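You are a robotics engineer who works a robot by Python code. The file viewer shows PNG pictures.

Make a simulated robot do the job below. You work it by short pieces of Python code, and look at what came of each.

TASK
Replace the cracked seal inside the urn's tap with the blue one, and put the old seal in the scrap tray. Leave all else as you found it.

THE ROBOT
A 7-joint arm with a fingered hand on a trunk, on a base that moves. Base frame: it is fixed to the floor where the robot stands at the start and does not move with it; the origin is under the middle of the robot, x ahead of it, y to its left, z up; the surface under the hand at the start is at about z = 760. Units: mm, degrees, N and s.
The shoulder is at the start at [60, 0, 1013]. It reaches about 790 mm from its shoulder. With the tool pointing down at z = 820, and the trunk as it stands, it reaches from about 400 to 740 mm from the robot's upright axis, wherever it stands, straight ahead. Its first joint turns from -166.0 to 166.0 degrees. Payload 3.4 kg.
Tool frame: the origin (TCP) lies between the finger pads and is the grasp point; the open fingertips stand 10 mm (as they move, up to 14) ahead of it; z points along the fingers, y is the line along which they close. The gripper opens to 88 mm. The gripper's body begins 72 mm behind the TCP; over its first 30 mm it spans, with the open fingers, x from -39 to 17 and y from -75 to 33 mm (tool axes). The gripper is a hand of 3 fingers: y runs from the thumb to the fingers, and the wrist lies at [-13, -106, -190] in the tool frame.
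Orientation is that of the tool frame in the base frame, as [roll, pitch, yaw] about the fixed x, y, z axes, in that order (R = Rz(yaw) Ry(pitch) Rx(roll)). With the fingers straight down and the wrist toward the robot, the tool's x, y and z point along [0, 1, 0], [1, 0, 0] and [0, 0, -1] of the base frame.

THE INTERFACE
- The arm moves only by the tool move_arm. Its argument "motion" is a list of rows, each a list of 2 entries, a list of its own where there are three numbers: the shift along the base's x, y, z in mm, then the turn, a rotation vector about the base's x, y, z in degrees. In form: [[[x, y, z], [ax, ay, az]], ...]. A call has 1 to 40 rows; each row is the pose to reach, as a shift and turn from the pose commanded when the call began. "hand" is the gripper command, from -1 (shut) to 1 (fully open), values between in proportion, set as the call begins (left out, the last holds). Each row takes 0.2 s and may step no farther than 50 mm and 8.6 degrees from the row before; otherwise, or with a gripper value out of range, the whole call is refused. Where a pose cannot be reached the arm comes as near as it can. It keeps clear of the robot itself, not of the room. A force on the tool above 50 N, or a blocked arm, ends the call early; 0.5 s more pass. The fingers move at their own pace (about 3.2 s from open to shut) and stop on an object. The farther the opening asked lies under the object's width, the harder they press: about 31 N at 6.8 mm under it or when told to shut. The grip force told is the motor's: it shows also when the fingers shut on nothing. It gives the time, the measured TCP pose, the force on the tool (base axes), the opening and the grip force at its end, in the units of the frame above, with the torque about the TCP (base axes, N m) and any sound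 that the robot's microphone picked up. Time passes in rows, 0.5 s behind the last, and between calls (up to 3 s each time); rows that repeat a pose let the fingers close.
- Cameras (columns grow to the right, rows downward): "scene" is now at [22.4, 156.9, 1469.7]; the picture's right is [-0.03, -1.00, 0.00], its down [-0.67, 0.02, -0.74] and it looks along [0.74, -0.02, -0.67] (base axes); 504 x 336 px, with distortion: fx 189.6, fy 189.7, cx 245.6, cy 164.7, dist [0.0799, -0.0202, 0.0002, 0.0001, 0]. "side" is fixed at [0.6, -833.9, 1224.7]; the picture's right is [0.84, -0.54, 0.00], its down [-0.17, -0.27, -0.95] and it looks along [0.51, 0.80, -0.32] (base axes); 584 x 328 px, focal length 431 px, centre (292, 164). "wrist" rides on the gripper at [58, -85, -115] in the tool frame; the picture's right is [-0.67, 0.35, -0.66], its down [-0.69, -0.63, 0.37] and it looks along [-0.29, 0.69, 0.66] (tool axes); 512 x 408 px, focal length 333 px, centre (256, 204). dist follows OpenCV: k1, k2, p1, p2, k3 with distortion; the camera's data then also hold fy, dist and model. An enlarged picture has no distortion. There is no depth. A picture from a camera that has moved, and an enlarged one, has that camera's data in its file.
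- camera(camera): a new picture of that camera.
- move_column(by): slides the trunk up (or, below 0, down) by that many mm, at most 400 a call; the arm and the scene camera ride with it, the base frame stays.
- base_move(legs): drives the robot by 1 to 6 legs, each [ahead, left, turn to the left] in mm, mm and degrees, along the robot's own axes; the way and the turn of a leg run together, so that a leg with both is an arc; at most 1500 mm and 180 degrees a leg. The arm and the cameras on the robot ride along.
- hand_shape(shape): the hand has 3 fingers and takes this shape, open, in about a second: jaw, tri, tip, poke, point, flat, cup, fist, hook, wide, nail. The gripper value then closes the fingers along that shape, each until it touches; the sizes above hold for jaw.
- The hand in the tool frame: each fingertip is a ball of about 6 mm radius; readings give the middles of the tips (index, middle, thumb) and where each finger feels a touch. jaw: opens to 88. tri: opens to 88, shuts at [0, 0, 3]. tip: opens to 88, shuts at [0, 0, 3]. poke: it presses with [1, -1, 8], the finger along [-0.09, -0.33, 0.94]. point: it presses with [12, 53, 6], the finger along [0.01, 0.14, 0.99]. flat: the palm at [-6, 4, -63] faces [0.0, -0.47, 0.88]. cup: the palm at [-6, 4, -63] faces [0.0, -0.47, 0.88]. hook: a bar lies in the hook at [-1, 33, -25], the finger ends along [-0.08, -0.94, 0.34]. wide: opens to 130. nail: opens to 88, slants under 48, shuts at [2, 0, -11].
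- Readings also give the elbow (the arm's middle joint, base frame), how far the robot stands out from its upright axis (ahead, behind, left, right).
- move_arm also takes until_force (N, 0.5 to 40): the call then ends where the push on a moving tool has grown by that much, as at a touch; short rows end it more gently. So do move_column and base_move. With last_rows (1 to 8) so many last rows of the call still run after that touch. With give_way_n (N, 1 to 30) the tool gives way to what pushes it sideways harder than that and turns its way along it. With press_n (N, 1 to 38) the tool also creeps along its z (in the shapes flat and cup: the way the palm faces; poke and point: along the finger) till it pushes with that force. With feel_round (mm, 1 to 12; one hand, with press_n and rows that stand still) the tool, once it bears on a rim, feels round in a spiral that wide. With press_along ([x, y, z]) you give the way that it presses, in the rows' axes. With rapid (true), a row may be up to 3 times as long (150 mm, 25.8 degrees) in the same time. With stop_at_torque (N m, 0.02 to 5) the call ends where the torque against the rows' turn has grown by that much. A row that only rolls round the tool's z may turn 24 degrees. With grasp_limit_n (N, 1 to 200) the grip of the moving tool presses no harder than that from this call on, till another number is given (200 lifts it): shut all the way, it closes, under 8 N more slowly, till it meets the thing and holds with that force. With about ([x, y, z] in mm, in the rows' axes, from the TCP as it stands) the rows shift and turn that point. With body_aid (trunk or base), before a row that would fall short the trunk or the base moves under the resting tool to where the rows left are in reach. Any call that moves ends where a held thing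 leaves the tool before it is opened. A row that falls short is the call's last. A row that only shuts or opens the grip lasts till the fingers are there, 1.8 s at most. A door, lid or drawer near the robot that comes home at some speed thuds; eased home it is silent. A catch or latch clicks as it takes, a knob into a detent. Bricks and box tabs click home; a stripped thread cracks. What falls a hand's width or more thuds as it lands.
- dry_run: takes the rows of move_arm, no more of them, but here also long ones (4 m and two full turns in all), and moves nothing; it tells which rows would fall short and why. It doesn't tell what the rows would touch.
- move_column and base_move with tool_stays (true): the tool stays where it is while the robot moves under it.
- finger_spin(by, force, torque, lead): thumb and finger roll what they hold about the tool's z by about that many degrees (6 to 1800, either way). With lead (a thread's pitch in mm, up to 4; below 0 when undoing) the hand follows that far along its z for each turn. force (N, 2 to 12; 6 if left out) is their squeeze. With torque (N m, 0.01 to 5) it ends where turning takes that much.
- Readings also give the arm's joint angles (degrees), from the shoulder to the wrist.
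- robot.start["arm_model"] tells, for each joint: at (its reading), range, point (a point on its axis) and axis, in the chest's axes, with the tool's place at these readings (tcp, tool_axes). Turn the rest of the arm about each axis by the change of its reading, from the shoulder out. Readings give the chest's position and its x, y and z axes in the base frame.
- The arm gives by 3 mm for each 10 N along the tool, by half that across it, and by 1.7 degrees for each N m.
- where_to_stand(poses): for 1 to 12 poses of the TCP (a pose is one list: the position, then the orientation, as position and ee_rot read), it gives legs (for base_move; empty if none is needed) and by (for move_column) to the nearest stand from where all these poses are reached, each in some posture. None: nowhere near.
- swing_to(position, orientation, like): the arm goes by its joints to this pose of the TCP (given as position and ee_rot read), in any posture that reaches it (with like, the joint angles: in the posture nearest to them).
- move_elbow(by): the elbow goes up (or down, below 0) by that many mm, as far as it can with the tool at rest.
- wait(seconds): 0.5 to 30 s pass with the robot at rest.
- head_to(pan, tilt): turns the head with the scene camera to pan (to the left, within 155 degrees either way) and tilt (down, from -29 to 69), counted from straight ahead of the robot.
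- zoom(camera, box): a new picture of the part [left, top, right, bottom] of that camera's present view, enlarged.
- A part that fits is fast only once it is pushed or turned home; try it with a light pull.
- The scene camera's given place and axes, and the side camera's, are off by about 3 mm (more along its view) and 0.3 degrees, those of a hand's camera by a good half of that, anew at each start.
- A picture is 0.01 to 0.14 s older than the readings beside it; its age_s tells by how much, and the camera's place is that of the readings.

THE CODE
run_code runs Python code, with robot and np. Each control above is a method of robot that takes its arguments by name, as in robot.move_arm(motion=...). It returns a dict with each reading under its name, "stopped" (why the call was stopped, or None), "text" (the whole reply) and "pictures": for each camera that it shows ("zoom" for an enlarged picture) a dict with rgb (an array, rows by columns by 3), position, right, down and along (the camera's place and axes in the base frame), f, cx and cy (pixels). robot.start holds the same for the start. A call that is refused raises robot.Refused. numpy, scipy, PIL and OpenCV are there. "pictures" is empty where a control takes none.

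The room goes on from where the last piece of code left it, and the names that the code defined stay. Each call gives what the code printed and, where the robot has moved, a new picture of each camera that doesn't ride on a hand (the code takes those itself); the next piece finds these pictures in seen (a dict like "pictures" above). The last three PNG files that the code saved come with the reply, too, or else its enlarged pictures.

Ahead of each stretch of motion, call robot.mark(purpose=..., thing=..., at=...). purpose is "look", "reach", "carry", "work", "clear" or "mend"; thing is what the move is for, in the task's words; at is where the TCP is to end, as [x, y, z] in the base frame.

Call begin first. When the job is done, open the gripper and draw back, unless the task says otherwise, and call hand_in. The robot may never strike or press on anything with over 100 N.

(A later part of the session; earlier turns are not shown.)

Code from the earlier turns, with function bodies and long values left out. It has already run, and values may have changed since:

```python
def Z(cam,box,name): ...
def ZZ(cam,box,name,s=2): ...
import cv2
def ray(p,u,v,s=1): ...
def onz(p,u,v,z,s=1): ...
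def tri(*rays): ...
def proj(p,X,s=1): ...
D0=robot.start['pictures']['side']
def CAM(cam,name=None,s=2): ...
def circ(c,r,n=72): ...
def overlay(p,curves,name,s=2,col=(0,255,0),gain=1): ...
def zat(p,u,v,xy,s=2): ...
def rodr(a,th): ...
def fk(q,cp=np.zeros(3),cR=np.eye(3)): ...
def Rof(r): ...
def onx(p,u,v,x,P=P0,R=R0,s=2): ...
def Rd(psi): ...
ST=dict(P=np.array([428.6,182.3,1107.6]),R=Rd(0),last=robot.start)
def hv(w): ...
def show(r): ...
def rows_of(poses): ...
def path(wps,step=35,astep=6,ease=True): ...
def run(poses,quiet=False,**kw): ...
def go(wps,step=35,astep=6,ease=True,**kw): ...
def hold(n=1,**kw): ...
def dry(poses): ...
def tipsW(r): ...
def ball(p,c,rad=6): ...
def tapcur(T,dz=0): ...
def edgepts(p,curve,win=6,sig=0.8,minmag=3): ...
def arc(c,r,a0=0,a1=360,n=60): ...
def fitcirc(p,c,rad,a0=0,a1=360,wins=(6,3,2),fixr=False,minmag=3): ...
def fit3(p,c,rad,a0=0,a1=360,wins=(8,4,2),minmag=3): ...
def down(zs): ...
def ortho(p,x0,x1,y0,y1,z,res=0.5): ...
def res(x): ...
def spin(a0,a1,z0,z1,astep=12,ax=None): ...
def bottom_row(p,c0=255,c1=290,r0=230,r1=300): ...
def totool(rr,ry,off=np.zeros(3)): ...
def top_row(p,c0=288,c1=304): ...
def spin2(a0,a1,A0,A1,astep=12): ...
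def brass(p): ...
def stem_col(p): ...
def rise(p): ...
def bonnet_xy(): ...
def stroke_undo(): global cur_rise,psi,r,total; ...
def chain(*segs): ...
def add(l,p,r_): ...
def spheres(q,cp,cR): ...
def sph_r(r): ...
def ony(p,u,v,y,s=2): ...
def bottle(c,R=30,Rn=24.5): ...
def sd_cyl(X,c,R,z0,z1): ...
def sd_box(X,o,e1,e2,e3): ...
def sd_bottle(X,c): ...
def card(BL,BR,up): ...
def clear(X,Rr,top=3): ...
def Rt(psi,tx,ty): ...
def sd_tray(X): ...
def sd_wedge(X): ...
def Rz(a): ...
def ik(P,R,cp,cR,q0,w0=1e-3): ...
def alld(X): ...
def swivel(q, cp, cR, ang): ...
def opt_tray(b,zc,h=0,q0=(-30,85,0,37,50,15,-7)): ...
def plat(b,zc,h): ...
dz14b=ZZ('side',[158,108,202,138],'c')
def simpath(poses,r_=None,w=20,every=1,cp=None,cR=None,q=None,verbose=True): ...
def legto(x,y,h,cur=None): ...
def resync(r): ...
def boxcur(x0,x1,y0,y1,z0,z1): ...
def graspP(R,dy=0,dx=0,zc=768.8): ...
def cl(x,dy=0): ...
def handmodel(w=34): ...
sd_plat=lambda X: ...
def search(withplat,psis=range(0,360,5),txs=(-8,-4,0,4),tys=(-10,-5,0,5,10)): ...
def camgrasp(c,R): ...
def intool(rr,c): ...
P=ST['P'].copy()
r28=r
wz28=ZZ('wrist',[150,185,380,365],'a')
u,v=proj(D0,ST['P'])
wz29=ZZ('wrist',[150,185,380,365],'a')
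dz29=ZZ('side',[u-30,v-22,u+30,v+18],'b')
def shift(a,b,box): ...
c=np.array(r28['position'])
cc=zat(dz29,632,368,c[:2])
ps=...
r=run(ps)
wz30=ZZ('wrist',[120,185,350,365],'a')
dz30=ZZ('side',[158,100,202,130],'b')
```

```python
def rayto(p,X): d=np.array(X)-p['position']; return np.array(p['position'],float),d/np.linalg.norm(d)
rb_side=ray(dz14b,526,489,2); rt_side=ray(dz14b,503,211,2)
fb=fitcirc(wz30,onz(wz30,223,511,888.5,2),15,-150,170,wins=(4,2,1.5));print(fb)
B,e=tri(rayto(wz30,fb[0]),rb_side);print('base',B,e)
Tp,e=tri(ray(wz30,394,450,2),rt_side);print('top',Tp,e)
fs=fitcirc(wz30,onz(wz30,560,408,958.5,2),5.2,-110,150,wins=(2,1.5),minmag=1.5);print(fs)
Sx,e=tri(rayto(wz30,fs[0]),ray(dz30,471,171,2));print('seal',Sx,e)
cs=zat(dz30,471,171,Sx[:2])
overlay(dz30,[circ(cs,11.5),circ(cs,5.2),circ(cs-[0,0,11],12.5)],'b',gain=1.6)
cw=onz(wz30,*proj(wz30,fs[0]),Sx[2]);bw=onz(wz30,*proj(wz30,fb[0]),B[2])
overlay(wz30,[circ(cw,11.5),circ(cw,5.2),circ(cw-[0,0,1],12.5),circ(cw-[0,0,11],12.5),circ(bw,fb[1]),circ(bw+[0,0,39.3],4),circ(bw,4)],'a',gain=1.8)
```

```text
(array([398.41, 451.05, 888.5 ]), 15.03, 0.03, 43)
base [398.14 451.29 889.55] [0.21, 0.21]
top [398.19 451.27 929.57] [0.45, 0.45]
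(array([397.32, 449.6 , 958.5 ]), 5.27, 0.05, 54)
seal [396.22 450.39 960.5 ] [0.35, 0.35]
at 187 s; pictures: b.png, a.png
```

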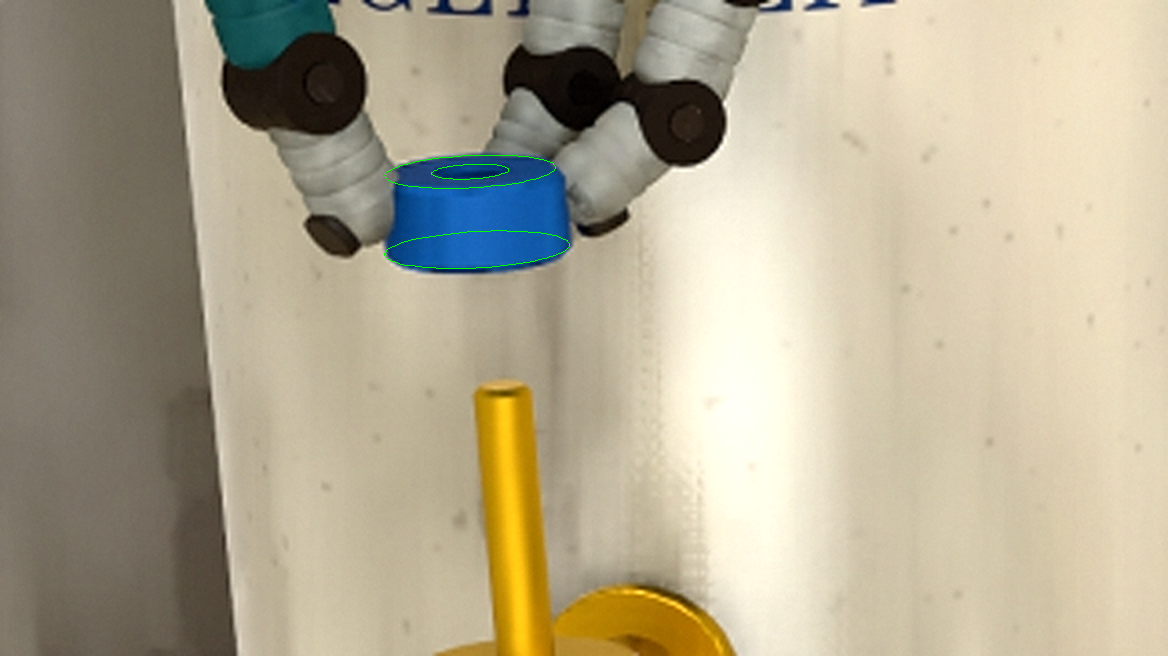

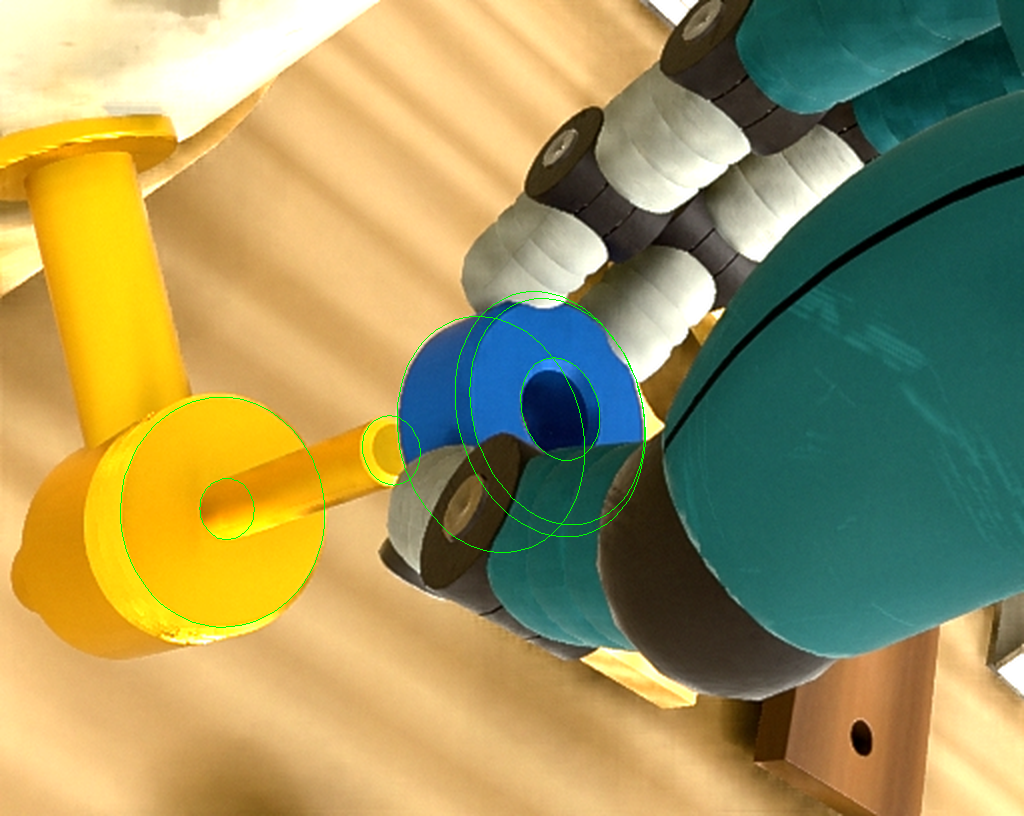

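```python
def bluec(p):
    a=p['rgb'].astype(float); m=(a[...,2]>a[...,0]+22); ys,xs=np.nonzero(m); return np.array([xs.mean(),ys.mean()])
bc0=bluec(dz30)
def stem_base(w,guess=(398.3,451.2)):
    fb=fitcirc(w,[*guess,889.5],15,psi_now()+60,psi_now()+250,wins=(7,3,1.5)); B,e=tri(rayto(w,fb[0]),rb_side); return B,fb[1:],e
def psi_now(): return np.degrees(np.arctan2(ST['R'][1,1],ST['R'][0,1]))
def seal_off():
    w=ZZ('wrist',[120,185,350,365],'a');d=ZZ('side',[158,100,202,130],'b')
    B,f,e=stem_base(w); uv=np.array([471,171])+2*(bluec(d)-bc0); z=ST['last']['position'][2]+1.5
    fs=fitcirc(w,onz(w,560,408,z,2),5.2,-110,150,wins=(2.5,1.5),minmag=1.5); S_,e2=tri(rayto(w,fs[0]),ray(d,*uv,2))
    print('base',B,f,e,'seal',S_,fs[1:],e2); return B-S_+[0,0,52]
r=go([ST['P']+[1.9,0.9,-15.5]],step=7)
o=seal_off();print(o)
```

```text
| {'t': 189.5, 'stopped': None, 'position': [399.0, 453.0, 942.1], 'ee_rot': [-179.9, 0.2, 96.1], 'ft_force': [-0.4, 0.8, 0.5], 'ft_torque': [-0.02, 0.0, -0.01], 'width': 14.4, 'grasp_force': 13.9, 'fingertips': [[5.2, 10.2, 3.6], [-8.4, 14.5, 3.1], [-0.7, -16.5, 2.6]]}
| touch: [[3.1, 8.2, 2.8], [-8.0, 10.9, 2.7], [-2.4, -12.9, 3.2]] ; joint angles: [-53.2, 41.2, 6.1, 85.2, -52.2, 48.5, 97.2] ; joints allow a turn about the tool's z of: [60.0, -150.0]
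base [398.17 451.28 889.56] (15.27, 0.06, 45) [0.18, 0.18] seal [397.69 451.57 952.46] (5.17, 0.04, 53) [4.37, 4.37]
[  0.48  -0.28 -10.9 ]
at 189 s; pictures: scene, side, a.png, b.png
```

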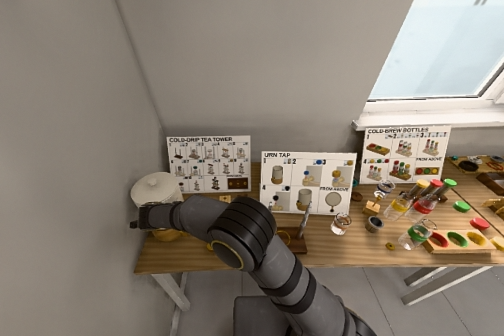

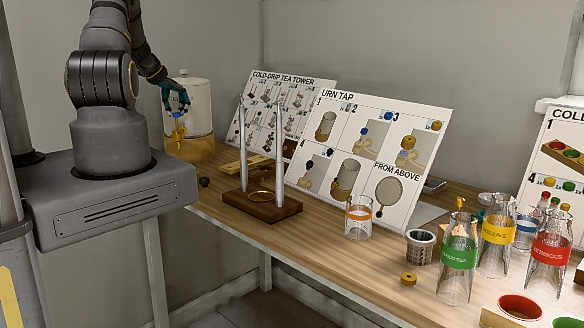

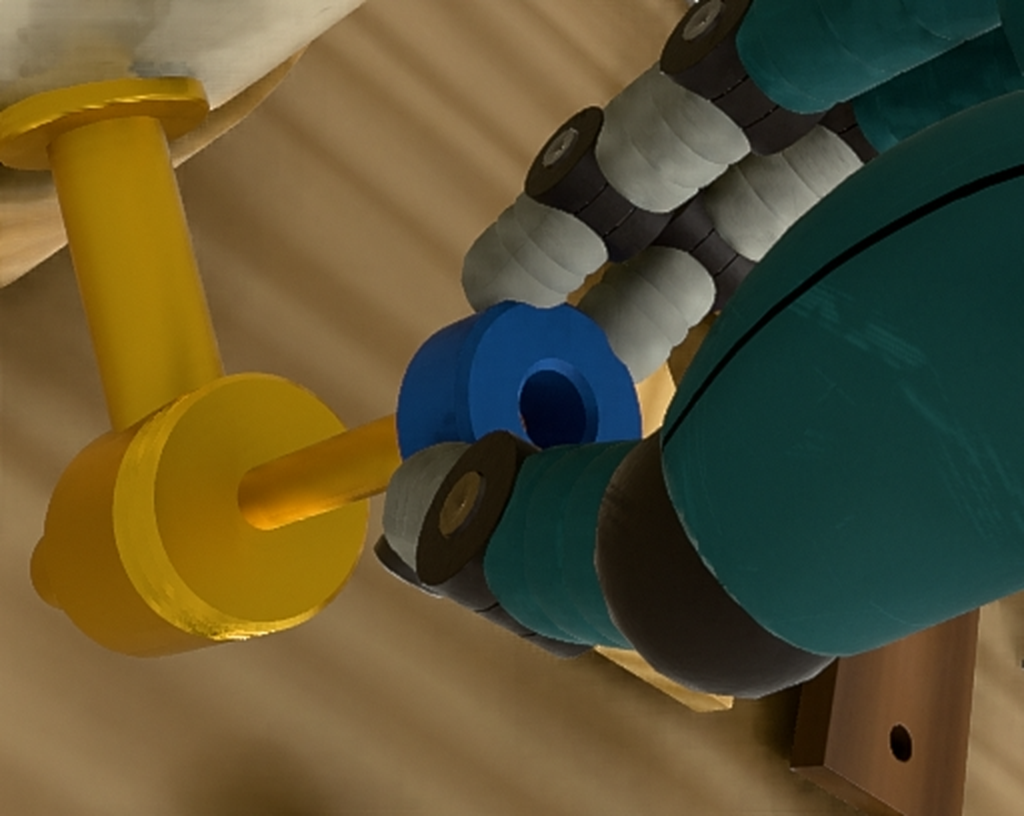

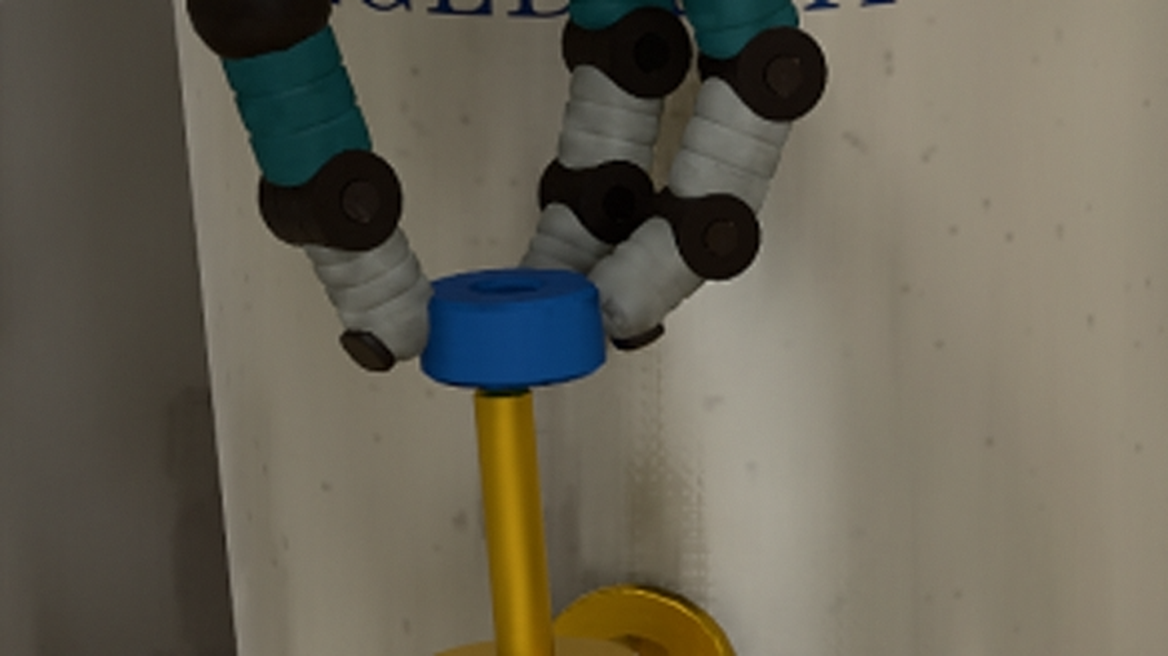

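```python
from scipy.ndimage import label
def bluec(p):
    a=p['rgb'].astype(float); m=(a[...,2]>a[...,0]+22); l,n=label(m); k=np.argmax(np.bincount(l.ravel())[1:])+1; ys,xs=np.nonzero(l==k); return np.array([xs.mean(),ys.mean()])
bc0=bluec(dz30)
o=seal_off();print(o)
```

```text
base [398.16 451.27 889.56] (15.27, 0.06, 46) [0.18, 0.18] seal [399.24 449.22 944.09] (5.18, 0.05, 53) [0.44, 0.44]
[-1.08  2.05 -2.52]
at 189 s; pictures: a.png, b.png
```

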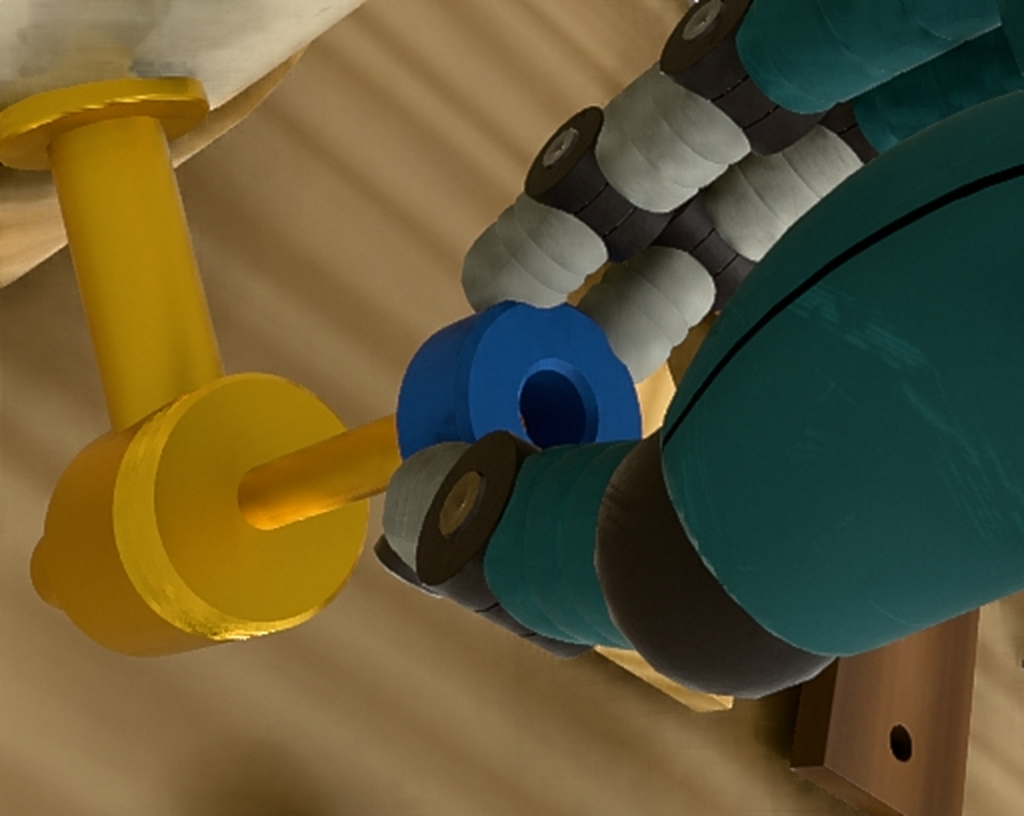

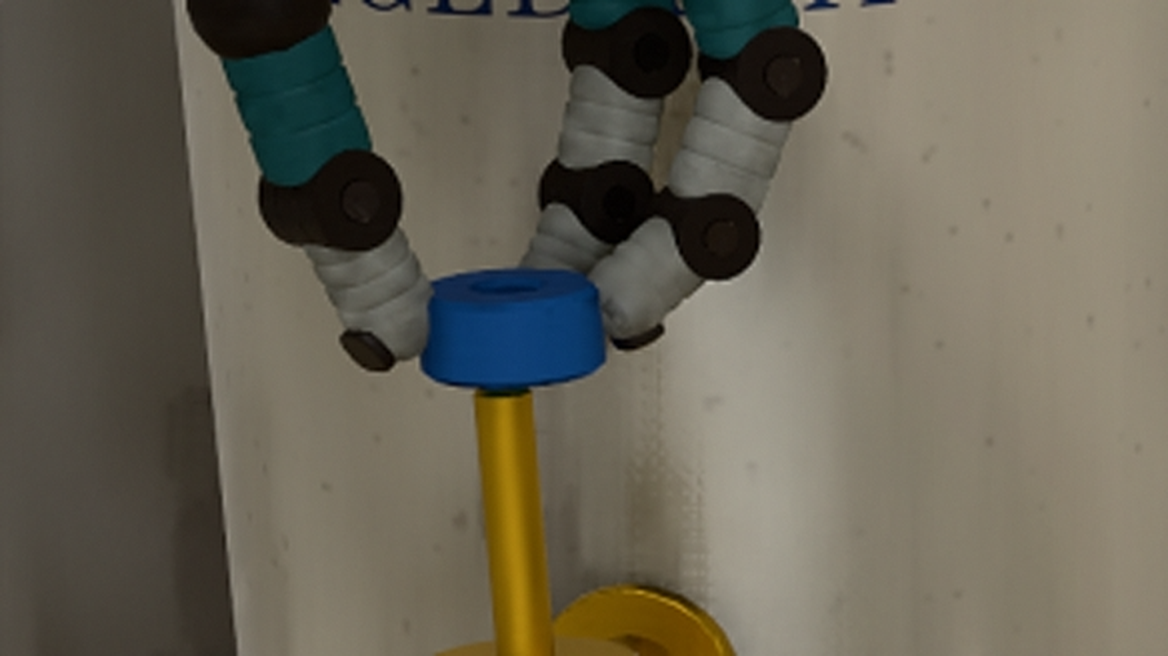

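```python
r=run([(ST['P']+[o[0],o[1],-0.8],ST['R'])])
o=seal_off();print(o)
```

```text
| {'t': 190.0, 'stopped': None, 'position': [398.0, 453.8, 941.3], 'ee_rot': [-179.9, 0.2, 96.1], 'ft_force': [0.1, -0.4, -0.3], 'ft_torque': [0.02, 0.01, 0.0], 'width': 14.7, 'grasp_force': 14.0, 'fingertips': [[5.2, 10.2, 3.6], [-8.4, 14.5, 3.1], [0.2, -16.0, 2.7]]}
| touch: [[3.1, 7.6, 2.7], [-8.1, 11.5, 3.5], [-0.8, -11.6, 2.9]] ; joint angles: [-53.4, 41.4, 6.1, 84.8, -52.2, 48.7, 97.3] ; joints allow a turn about the tool's z of: [50.0, -150.0]
base [398.5  451.61 889.59] (15.41, 0.06, 45) [0.07, 0.07] seal [398.09 451.16 943.66] (5.22, 0.04, 52) [0.11, 0.11]
[ 0.41  0.45 -2.07]
at 190 s; pictures: scene, side, a.png, b.png
```

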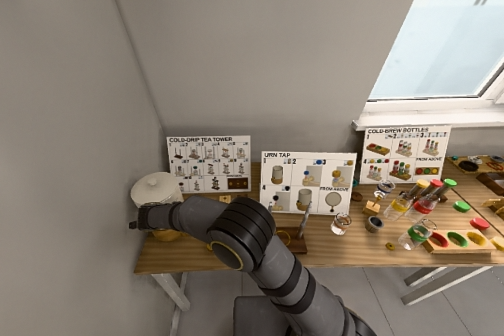

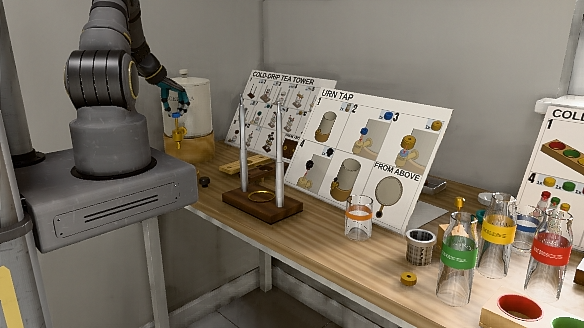

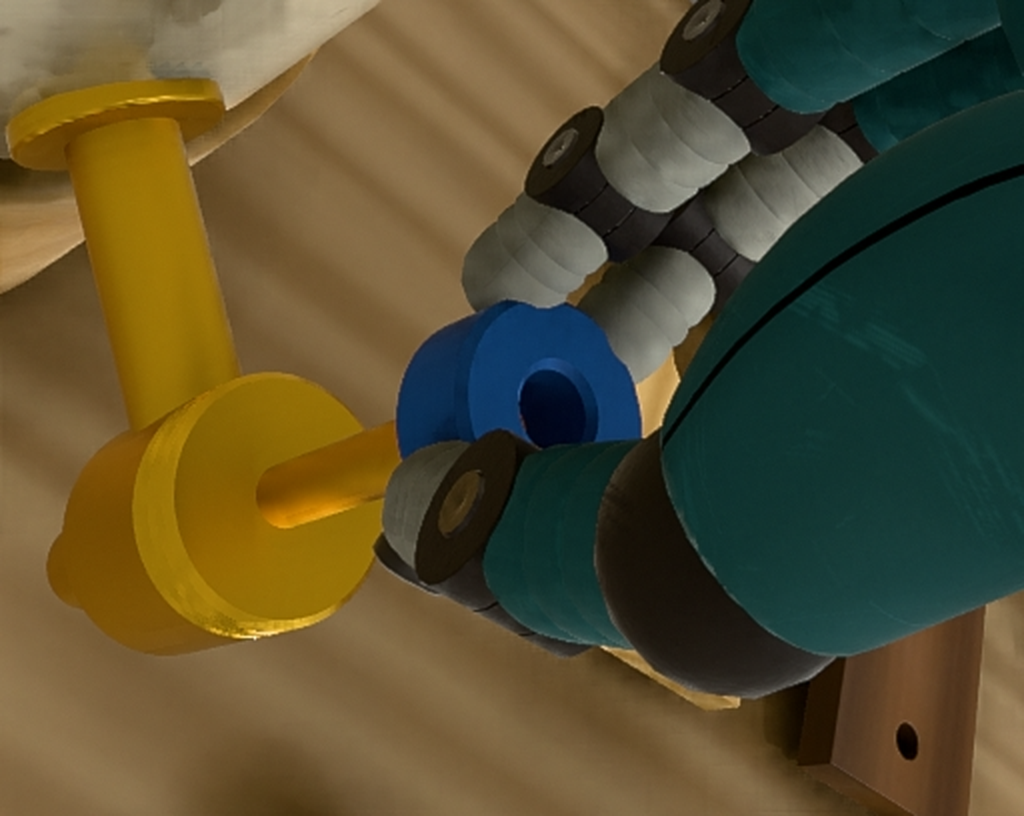

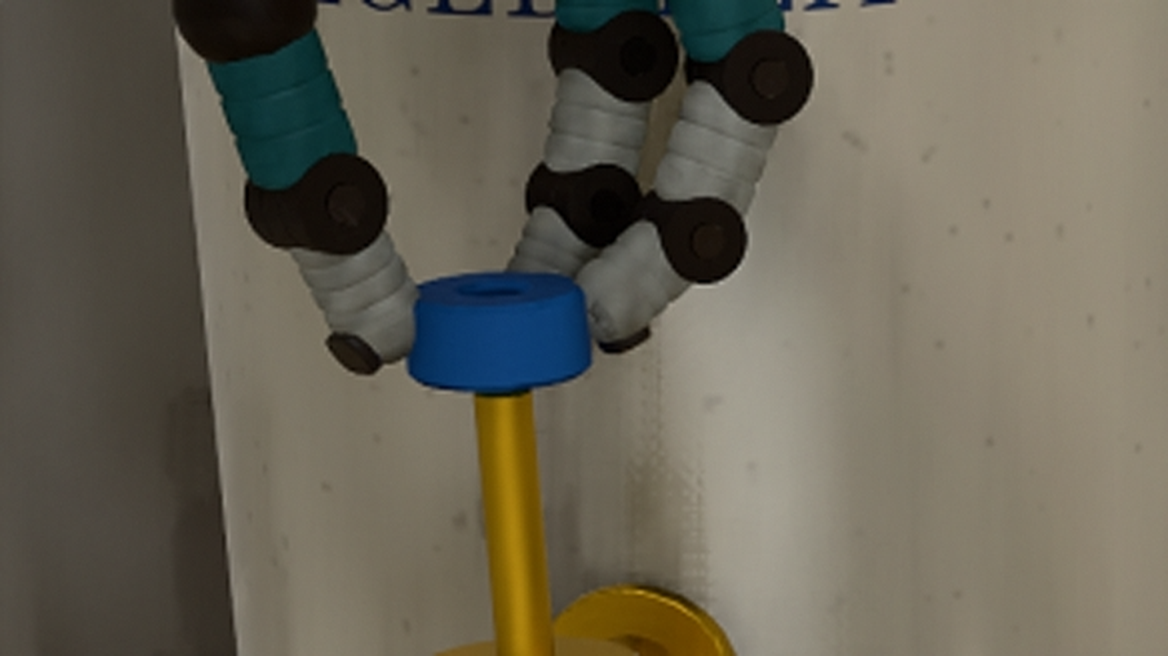

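```python
P=ST['P']+[0.3,0.4,0]
zs=list(np.arange(0.8,7,1.0))+list(np.arange(9,39.5,3))+list(np.arange(40,45.1,0.8))
r=run([(P-[0,0,z],ST['R']) for z in zs],until_force=4)
w31=ZZ('wrist',[120,185,350,365],'a');d31=ZZ('side',[158,108,202,138],'b')
```

```text
| {'t': 195.3, 'stopped': None, 'position': [398.9, 455.1, 899.4], 'ee_rot': [-179.9, 0.2, 96.1], 'ft_force': [-1.1, -1.7, 3.4], 'ft_torque': [0.02, 0.01, -0.01], 'width': 16.2, 'grasp_force': 14.2, 'fingertips': [[5.2, 10.2, 3.6], [-7.3, 14.5, 3.1], [-1.2, -16.3, 2.0]]}
| touch: [[3.1, 7.8, 2.5], [-7.3, 11.3, 2.9], [-2.2, -13.5, 2.0]] ; joint angles: [-55.0, 47.1, 4.0, 84.0, -54.7, 45.0, 102.0] ; joints allow a turn about the tool's z of: [50.0, -150.0]
at 195 s; pictures: scene, side, a.png, b.png
```

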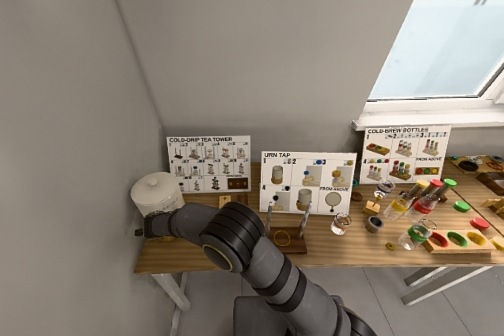

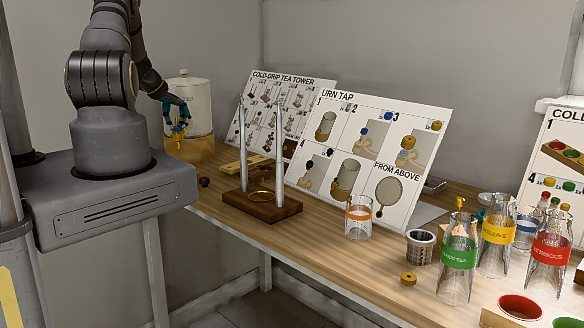

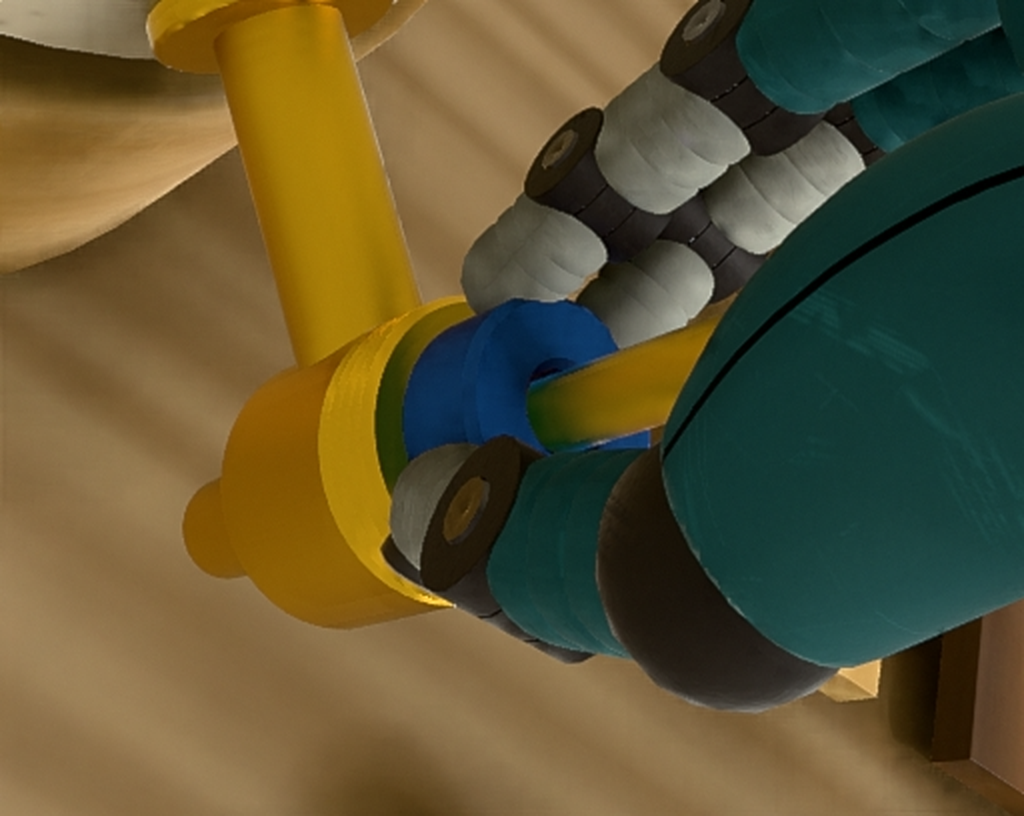

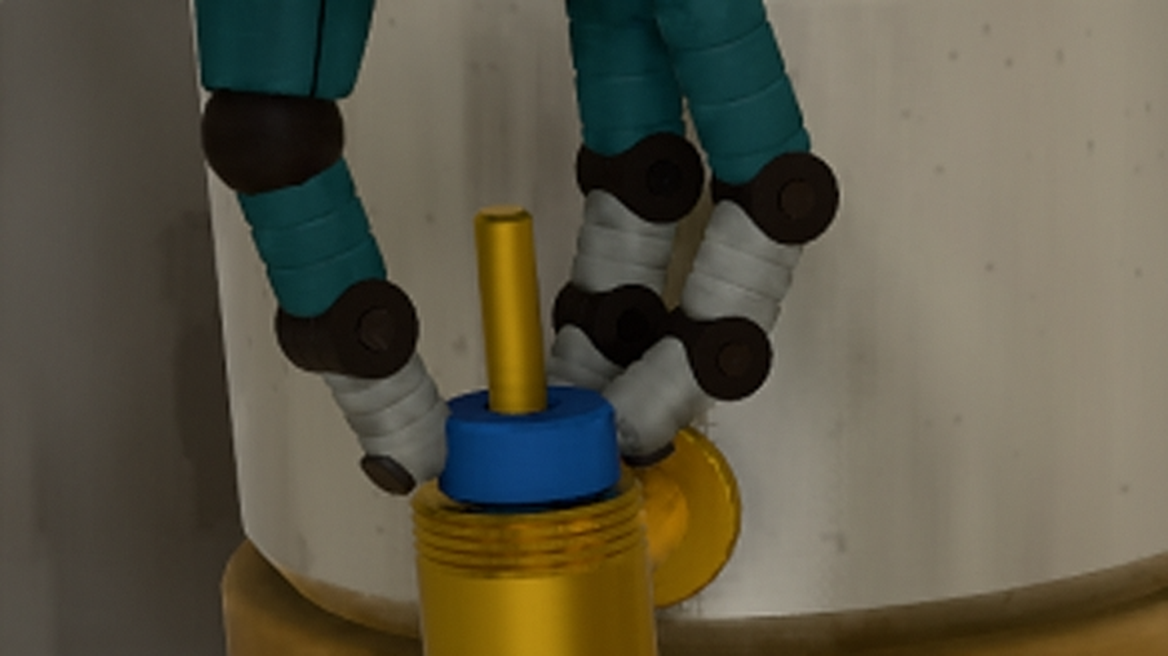

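```python
robot.mark(purpose='clear',thing='blue seal',at=[399,454,950])
r=run([(ST['P']+[0,0,0.8],ST['R'])],hand=hv(54),quiet=True); print(r['width'])
if r['width']<30: r=hold(3,hand=hv(54))
P=ST['P'].copy()
BP=np.array([400.2,351.0])
ps=path([P+[0,0,48],([399,405,955],Rd(4)),([400,358,890],Rd(1)),([*BP,806],Rd(0))],step=32)
simpath(ps,w=54,every=3)
robot.mark(purpose='reach',thing='tap bonnet',at=[*BP,779])
r=run(ps); r32=r
wz32=ZZ('wrist',[120,185,350,365],'a');d32=ZZ('side',[158,108,202,138],'b')
f_=fitcirc(wz32,[*BP,786],17.9,-100,170,wins=(14,6,2));print(f_)
```

```text
53.7
0 [400. 455. 910.] [-55.  46.   4.  84. -54.  46. 101.] 0.0 arm [(112.5, 'urn', 13)] hand [(16.3, 'urn', 20), (289.7, 'rods', 84)]
3 [399. 416. 954.] [-53.  34.   5.  95. -53.  46. 100.] 0.0 arm [(158.7, 'urn', 13)] hand [(39.3, 'urn', 25), (254.2, 'rods', 10)]
6 [400. 359. 893.] [-55.  34.  -1. 109. -63.  37. 117.] 0.0 arm [(162.6, 'urn', 13)] hand [(72.2, 'urn', 25), (202.2, 'rods', 11)]
9 [400. 351. 816.] [-59.  47.  -6. 106. -72.  31. 132.] 0.0 arm [(121.3, 'urn', 13)] hand [(67.6, 'urn', 14), (177.7, 'tbase', 22)]
10 [400. 351. 806.] [-59.  49.  -7. 105. -73.  30. 134.] 0.0 arm [(116.5, 'urn', 13)] hand [(67.1, 'urn', 14), (176.4, 'tbase', 22)]
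| {'t': 199.5, 'stopped': None, 'position': [400.4, 350.4, 806.4], 'ee_rot': [179.8, 0.1, 89.8], 'ft_force': [-0.1, -0.2, 0.1], 'ft_torque': [0.01, -0.01, -0.02], 'width': 53.7, 'grasp_force': 0.1, 'fingertips': [[4.9, 33.3, 4.0], [-9.5, 32.3, 2.8], [0.7, -32.4, 3.2]]}
| joint angles: [-58.3, 48.5, -5.9, 106.1, -73.6, 30.8, 134.0] ; joints allow a turn about the tool's z of: [120.0, -20.0]
(array([397.4 , 350.77, 786.  ]), 17.77, 0.03, 52)
at 200 s; pictures: scene, side, a.png, b.png
```

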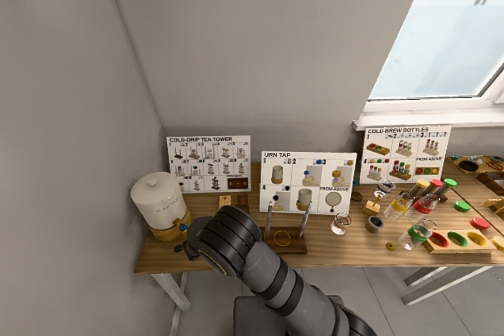

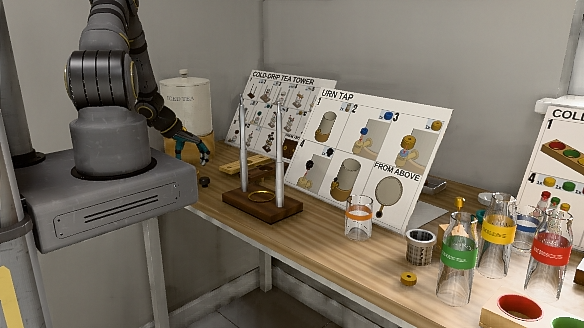

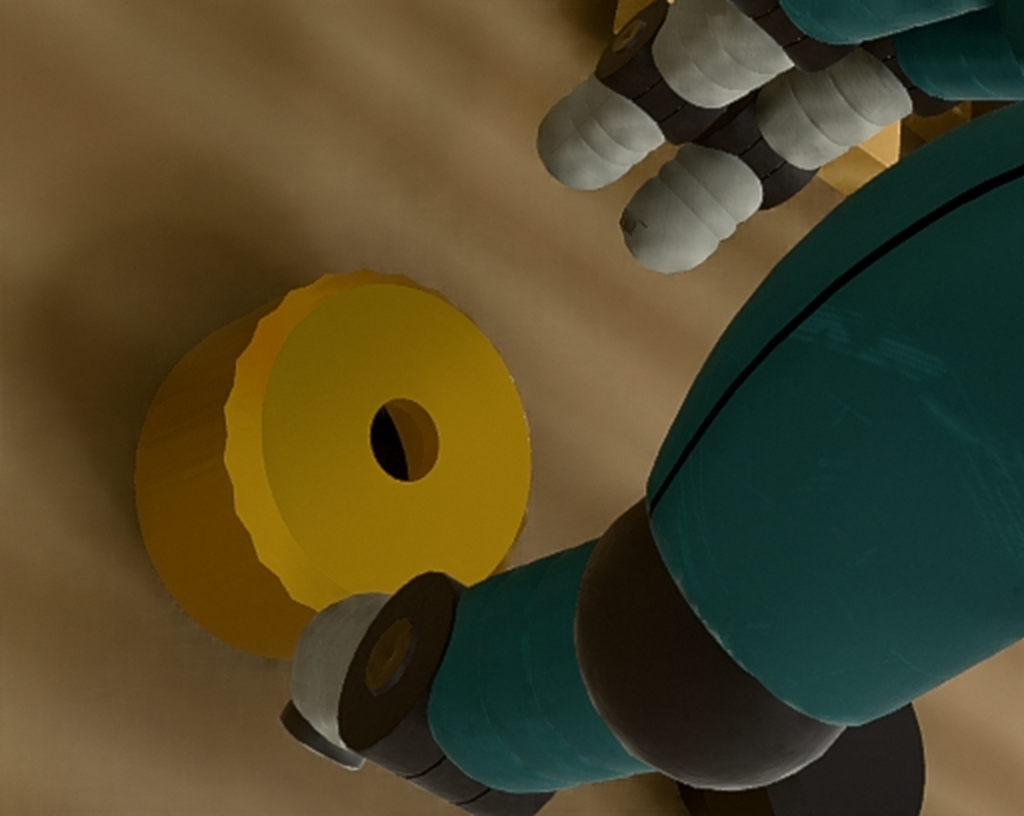

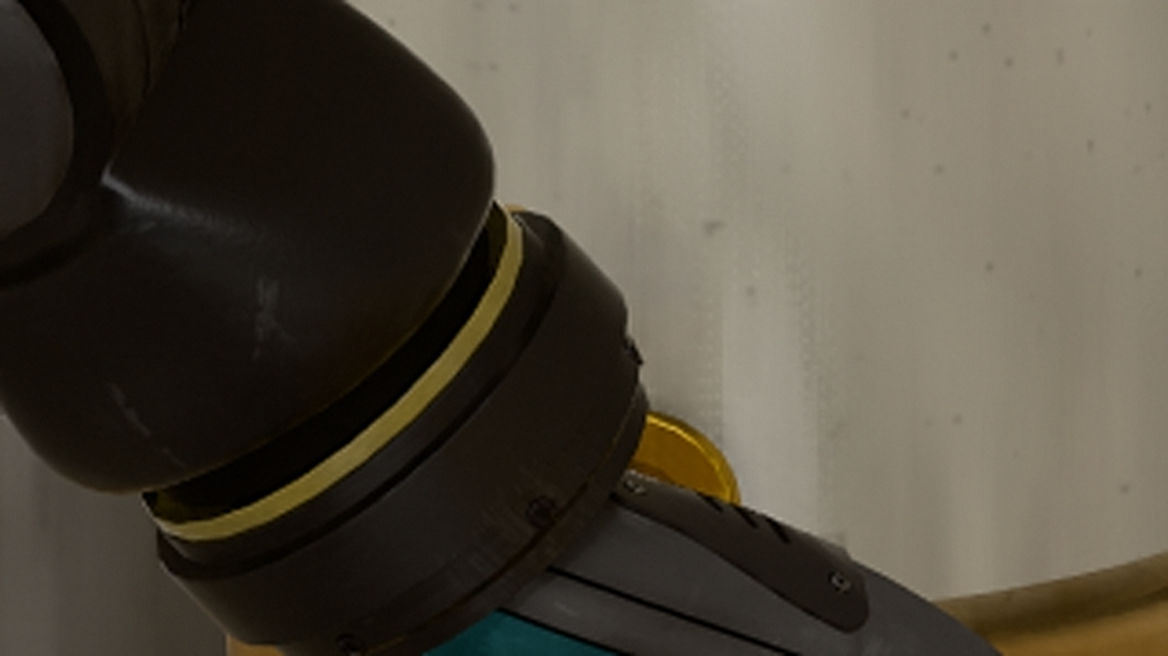

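```python
r=go([ST['P']+[-1.5,1.2,-27.6]],step=11)
r=hold(2,hand=-1,grasp_limit_n=18); r33=r
wz33=ZZ('wrist',[120,185,350,365],'c')
f_=fitcirc(wz33,onz(wz33,580,370,786,2),17.9,-40,170,wins=(10,5,2));print(f_,intool(r,f_[0]))
assert 26<r['width']<38 and np.linalg.norm(intool(r,f_[0])-[-1,-1,-7])<4
robot.mark(purpose='carry',thing='tap bonnet',at=[399,452.5,903])
P=ST['P'].copy()
r=go([P+[0,0,45],([399,372,925],Rd(2)),([399,425,972],Rd(5)),([399,452.5,962],Rd(6))],step=30); r34=r
wz34=ZZ('wrist',[120,185,350,365],'a');dz34=ZZ('side',[158,98,202,132],'b')
```

```text
| {'t': 201.0, 'stopped': None, 'position': [398.4, 351.5, 778.3], 'ee_rot': [179.8, 0.0, 89.8], 'ft_force': [-0.7, 0.4, 0.2], 'ft_torque': [-0.02, 0.01, -0.01], 'width': 53.7, 'grasp_force': 0.0, 'fingertips': [[4.9, 33.3, 4.0], [-9.5, 32.3, 2.8], [0.7, -32.4, 3.2]]}
| joint angles: [-59.9, 54.0, -7.0, 103.3, -75.8, 29.5, 138.5] ; joints allow a turn about the tool's z of: [110.0, -10.0]
| {'t': 203.0, 'stopped': None, 'position': [398.4, 351.3, 778.2], 'ee_rot': [179.8, 0.0, 89.8], 'ft_force': [0.1, 0.7, -0.5], 'ft_torque': [-0.02, 0.01, 0.0], 'width': 34.0, 'grasp_force': 15.2, 'fingertips': [[5.2, 22.4, 3.4], [-8.8, 23.9, 3.1], [-0.6, -24.3, 2.1]]}
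| mean force: [-0.14, -0.1, -0.02] ; touch: [[3.7, 18.5, 2.7], [-7.4, 19.8, 3.3], [-0.4, -19.6, 2.3]] ; joint angles: [-59.9, 54.0, -7.1, 103.3, -75.9, 29.5, 138.6] ; joints allow a turn about the tool's z of: [110.0, -10.0]
(array([396.57, 349.78, 786.  ]), 17.67, 0.03, 58) [-1.53 -1.8  -7.81]
| {'t': 205.7, 'stopped': None, 'position': [399.1, 453.6, 963.6], 'ee_rot': [-179.9, 0.3, 95.8], 'ft_force': [-0.3, -0.7, -2.3], 'ft_torque': [-0.03, 0.0, 0.02], 'width': 32.7, 'grasp_force': 18.3, 'fingertips': [[6.0, 21.5, 3.2], [-10.6, 23.5, 3.1], [-0.1, -23.9, 2.5]]}
| touch: [[4.5, 18.8, 2.5], [-8.2, 20.1, 2.1], [-0.2, -20.2, 2.2]] ; joint angles: [-53.2, 39.1, 6.4, 84.5, -50.5, 50.7, 94.8] ; joints allow a turn about the tool's z of: [50.0, -150.0]
at 206 s; pictures: scene, side, c.png, a.png, b.png
```

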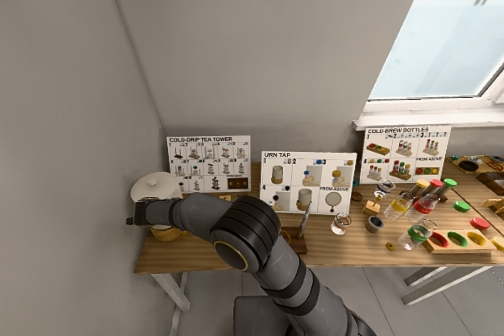

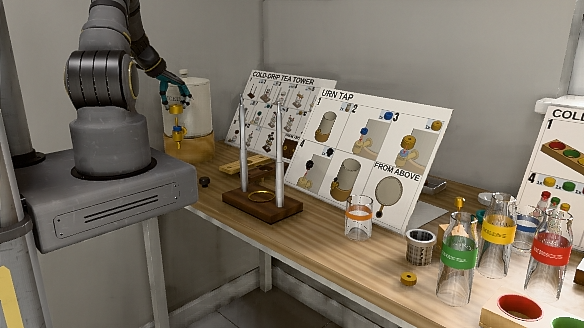

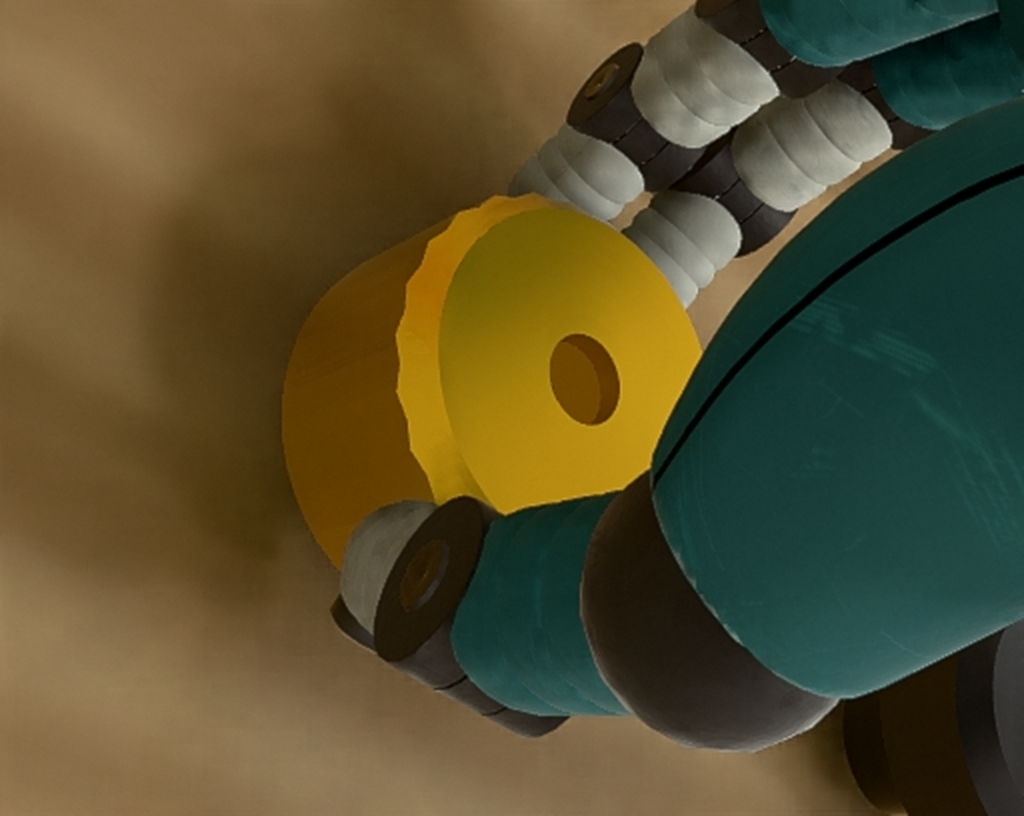

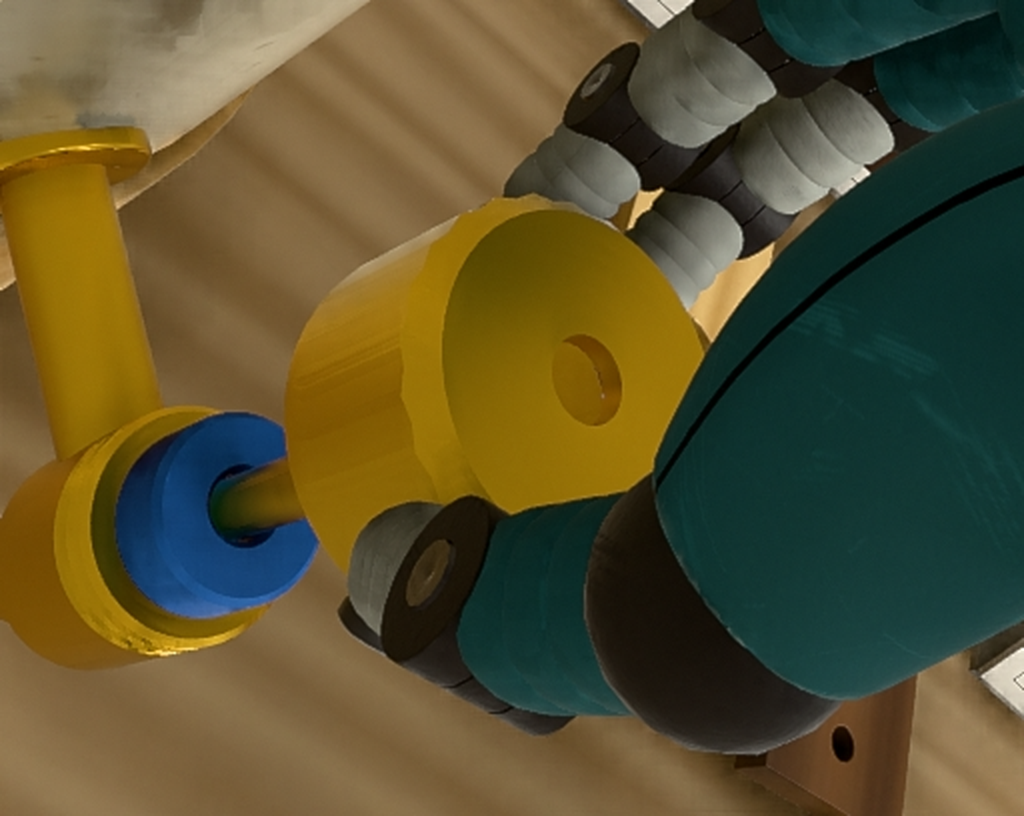

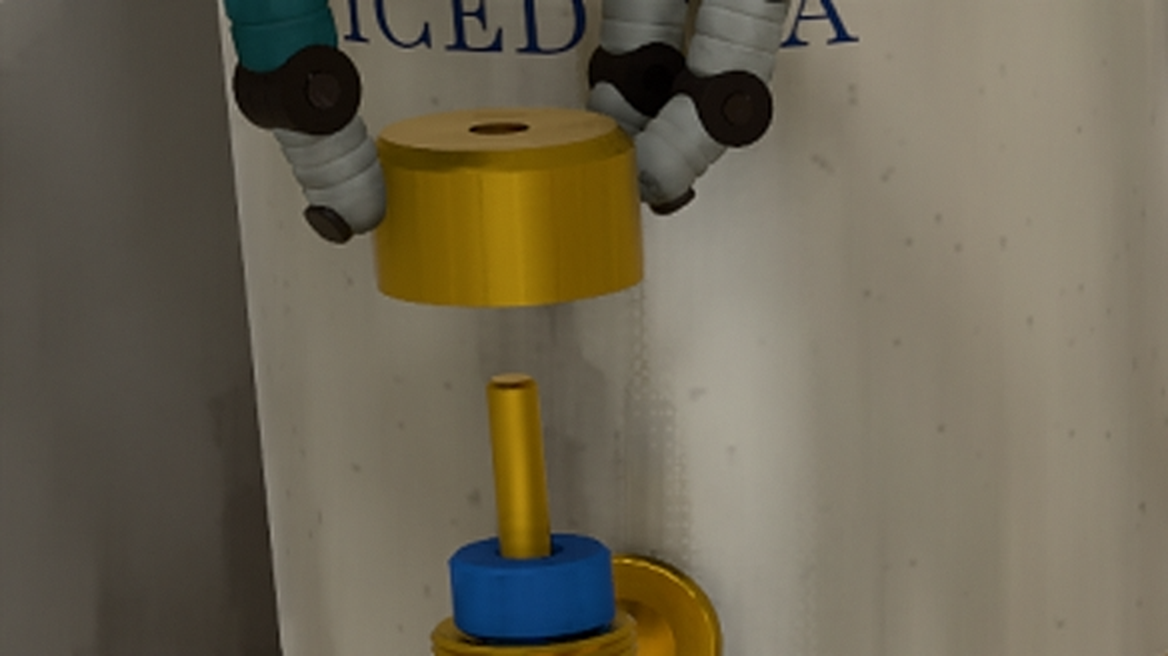

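```python
def stem_base(w,a0=70,a1=225,guess=(398.3,451.4)):
    fb=fitcirc(w,[*guess,889.5],15.05,psi_now()+a0,psi_now()+a1,wins=(6,3,1.5),fixr=True); B,e=tri(rayto(w,fb[0]),rb_side); return B,fb,e
def bonnet_off(w,d,uv):
    B,fb,e=stem_base(w); z=ST['last']['position'][2]+8
    fs=fitcirc(w,onz(w,587,380,z,2),4.6,wins=(4,2,1.5),minmag=1.5); S_,e2=tri(rayto(w,fs[0]),ray(d,*uv,2))
    print('base',B,fb[1:],e,'bonnet',S_,fs[1:],e2)
    cw=onz(w,*proj(w,fs[0]),S_[2]);cs=zat(d,*uv,S_[:2])
    overlay(w,[circ(fb[0],15.05),circ(fb[0]+[0,0,12],4),circ(cw,17.8),circ(cw-[0,0,24.5],20.5)],'a');overlay(d,[circ(cs,17.8),circ(cs-[0,0,24.5],20.5)],'b')
    return B-S_+[0,0,40]
o=bonnet_off(wz34,dz34,(499,128));print(o)
assert np.linalg.norm(o[:2])<4
r=go([ST['P']+[o[0],o[1],o[2]+8]],step=9); r35=r
wz35=ZZ('wrist',[120,185,350,365],'a');dz35=ZZ('side',[158,104,202,134],'c')
```

```text
base [398.19 451.17 889.62] (15.05, 0.05, 60) [0.12, 0.12] bonnet [399.35 451.03 969.63] (4.48, 0.02, 58) [0.68, 0.68]
[ -1.16   0.14 -40.  ]
| {'t': 207.5, 'stopped': None, 'position': [397.3, 453.9, 930.6], 'ee_rot': [-180.0, 0.2, 95.8], 'ft_force': [0.3, -0.3, -1.1], 'ft_torque': [0.0, -0.02, 0.01], 'width': 32.7, 'grasp_force': 18.5, 'fingertips': [[6.0, 21.5, 3.2], [-10.6, 23.5, 3.1], [-0.1, -23.9, 2.5]]}
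| touch: [[4.5, 19.6, 3.0], [-7.8, 20.4, 3.5], [-0.4, -20.1, 1.2]] ; joint angles: [-54.4, 42.6, 4.9, 85.1, -52.6, 47.6, 98.8] ; joints allow a turn about the tool's z of: [60.0, -150.0]
at 207 s; pictures: scene, side, b.png, a.png, c.png
```

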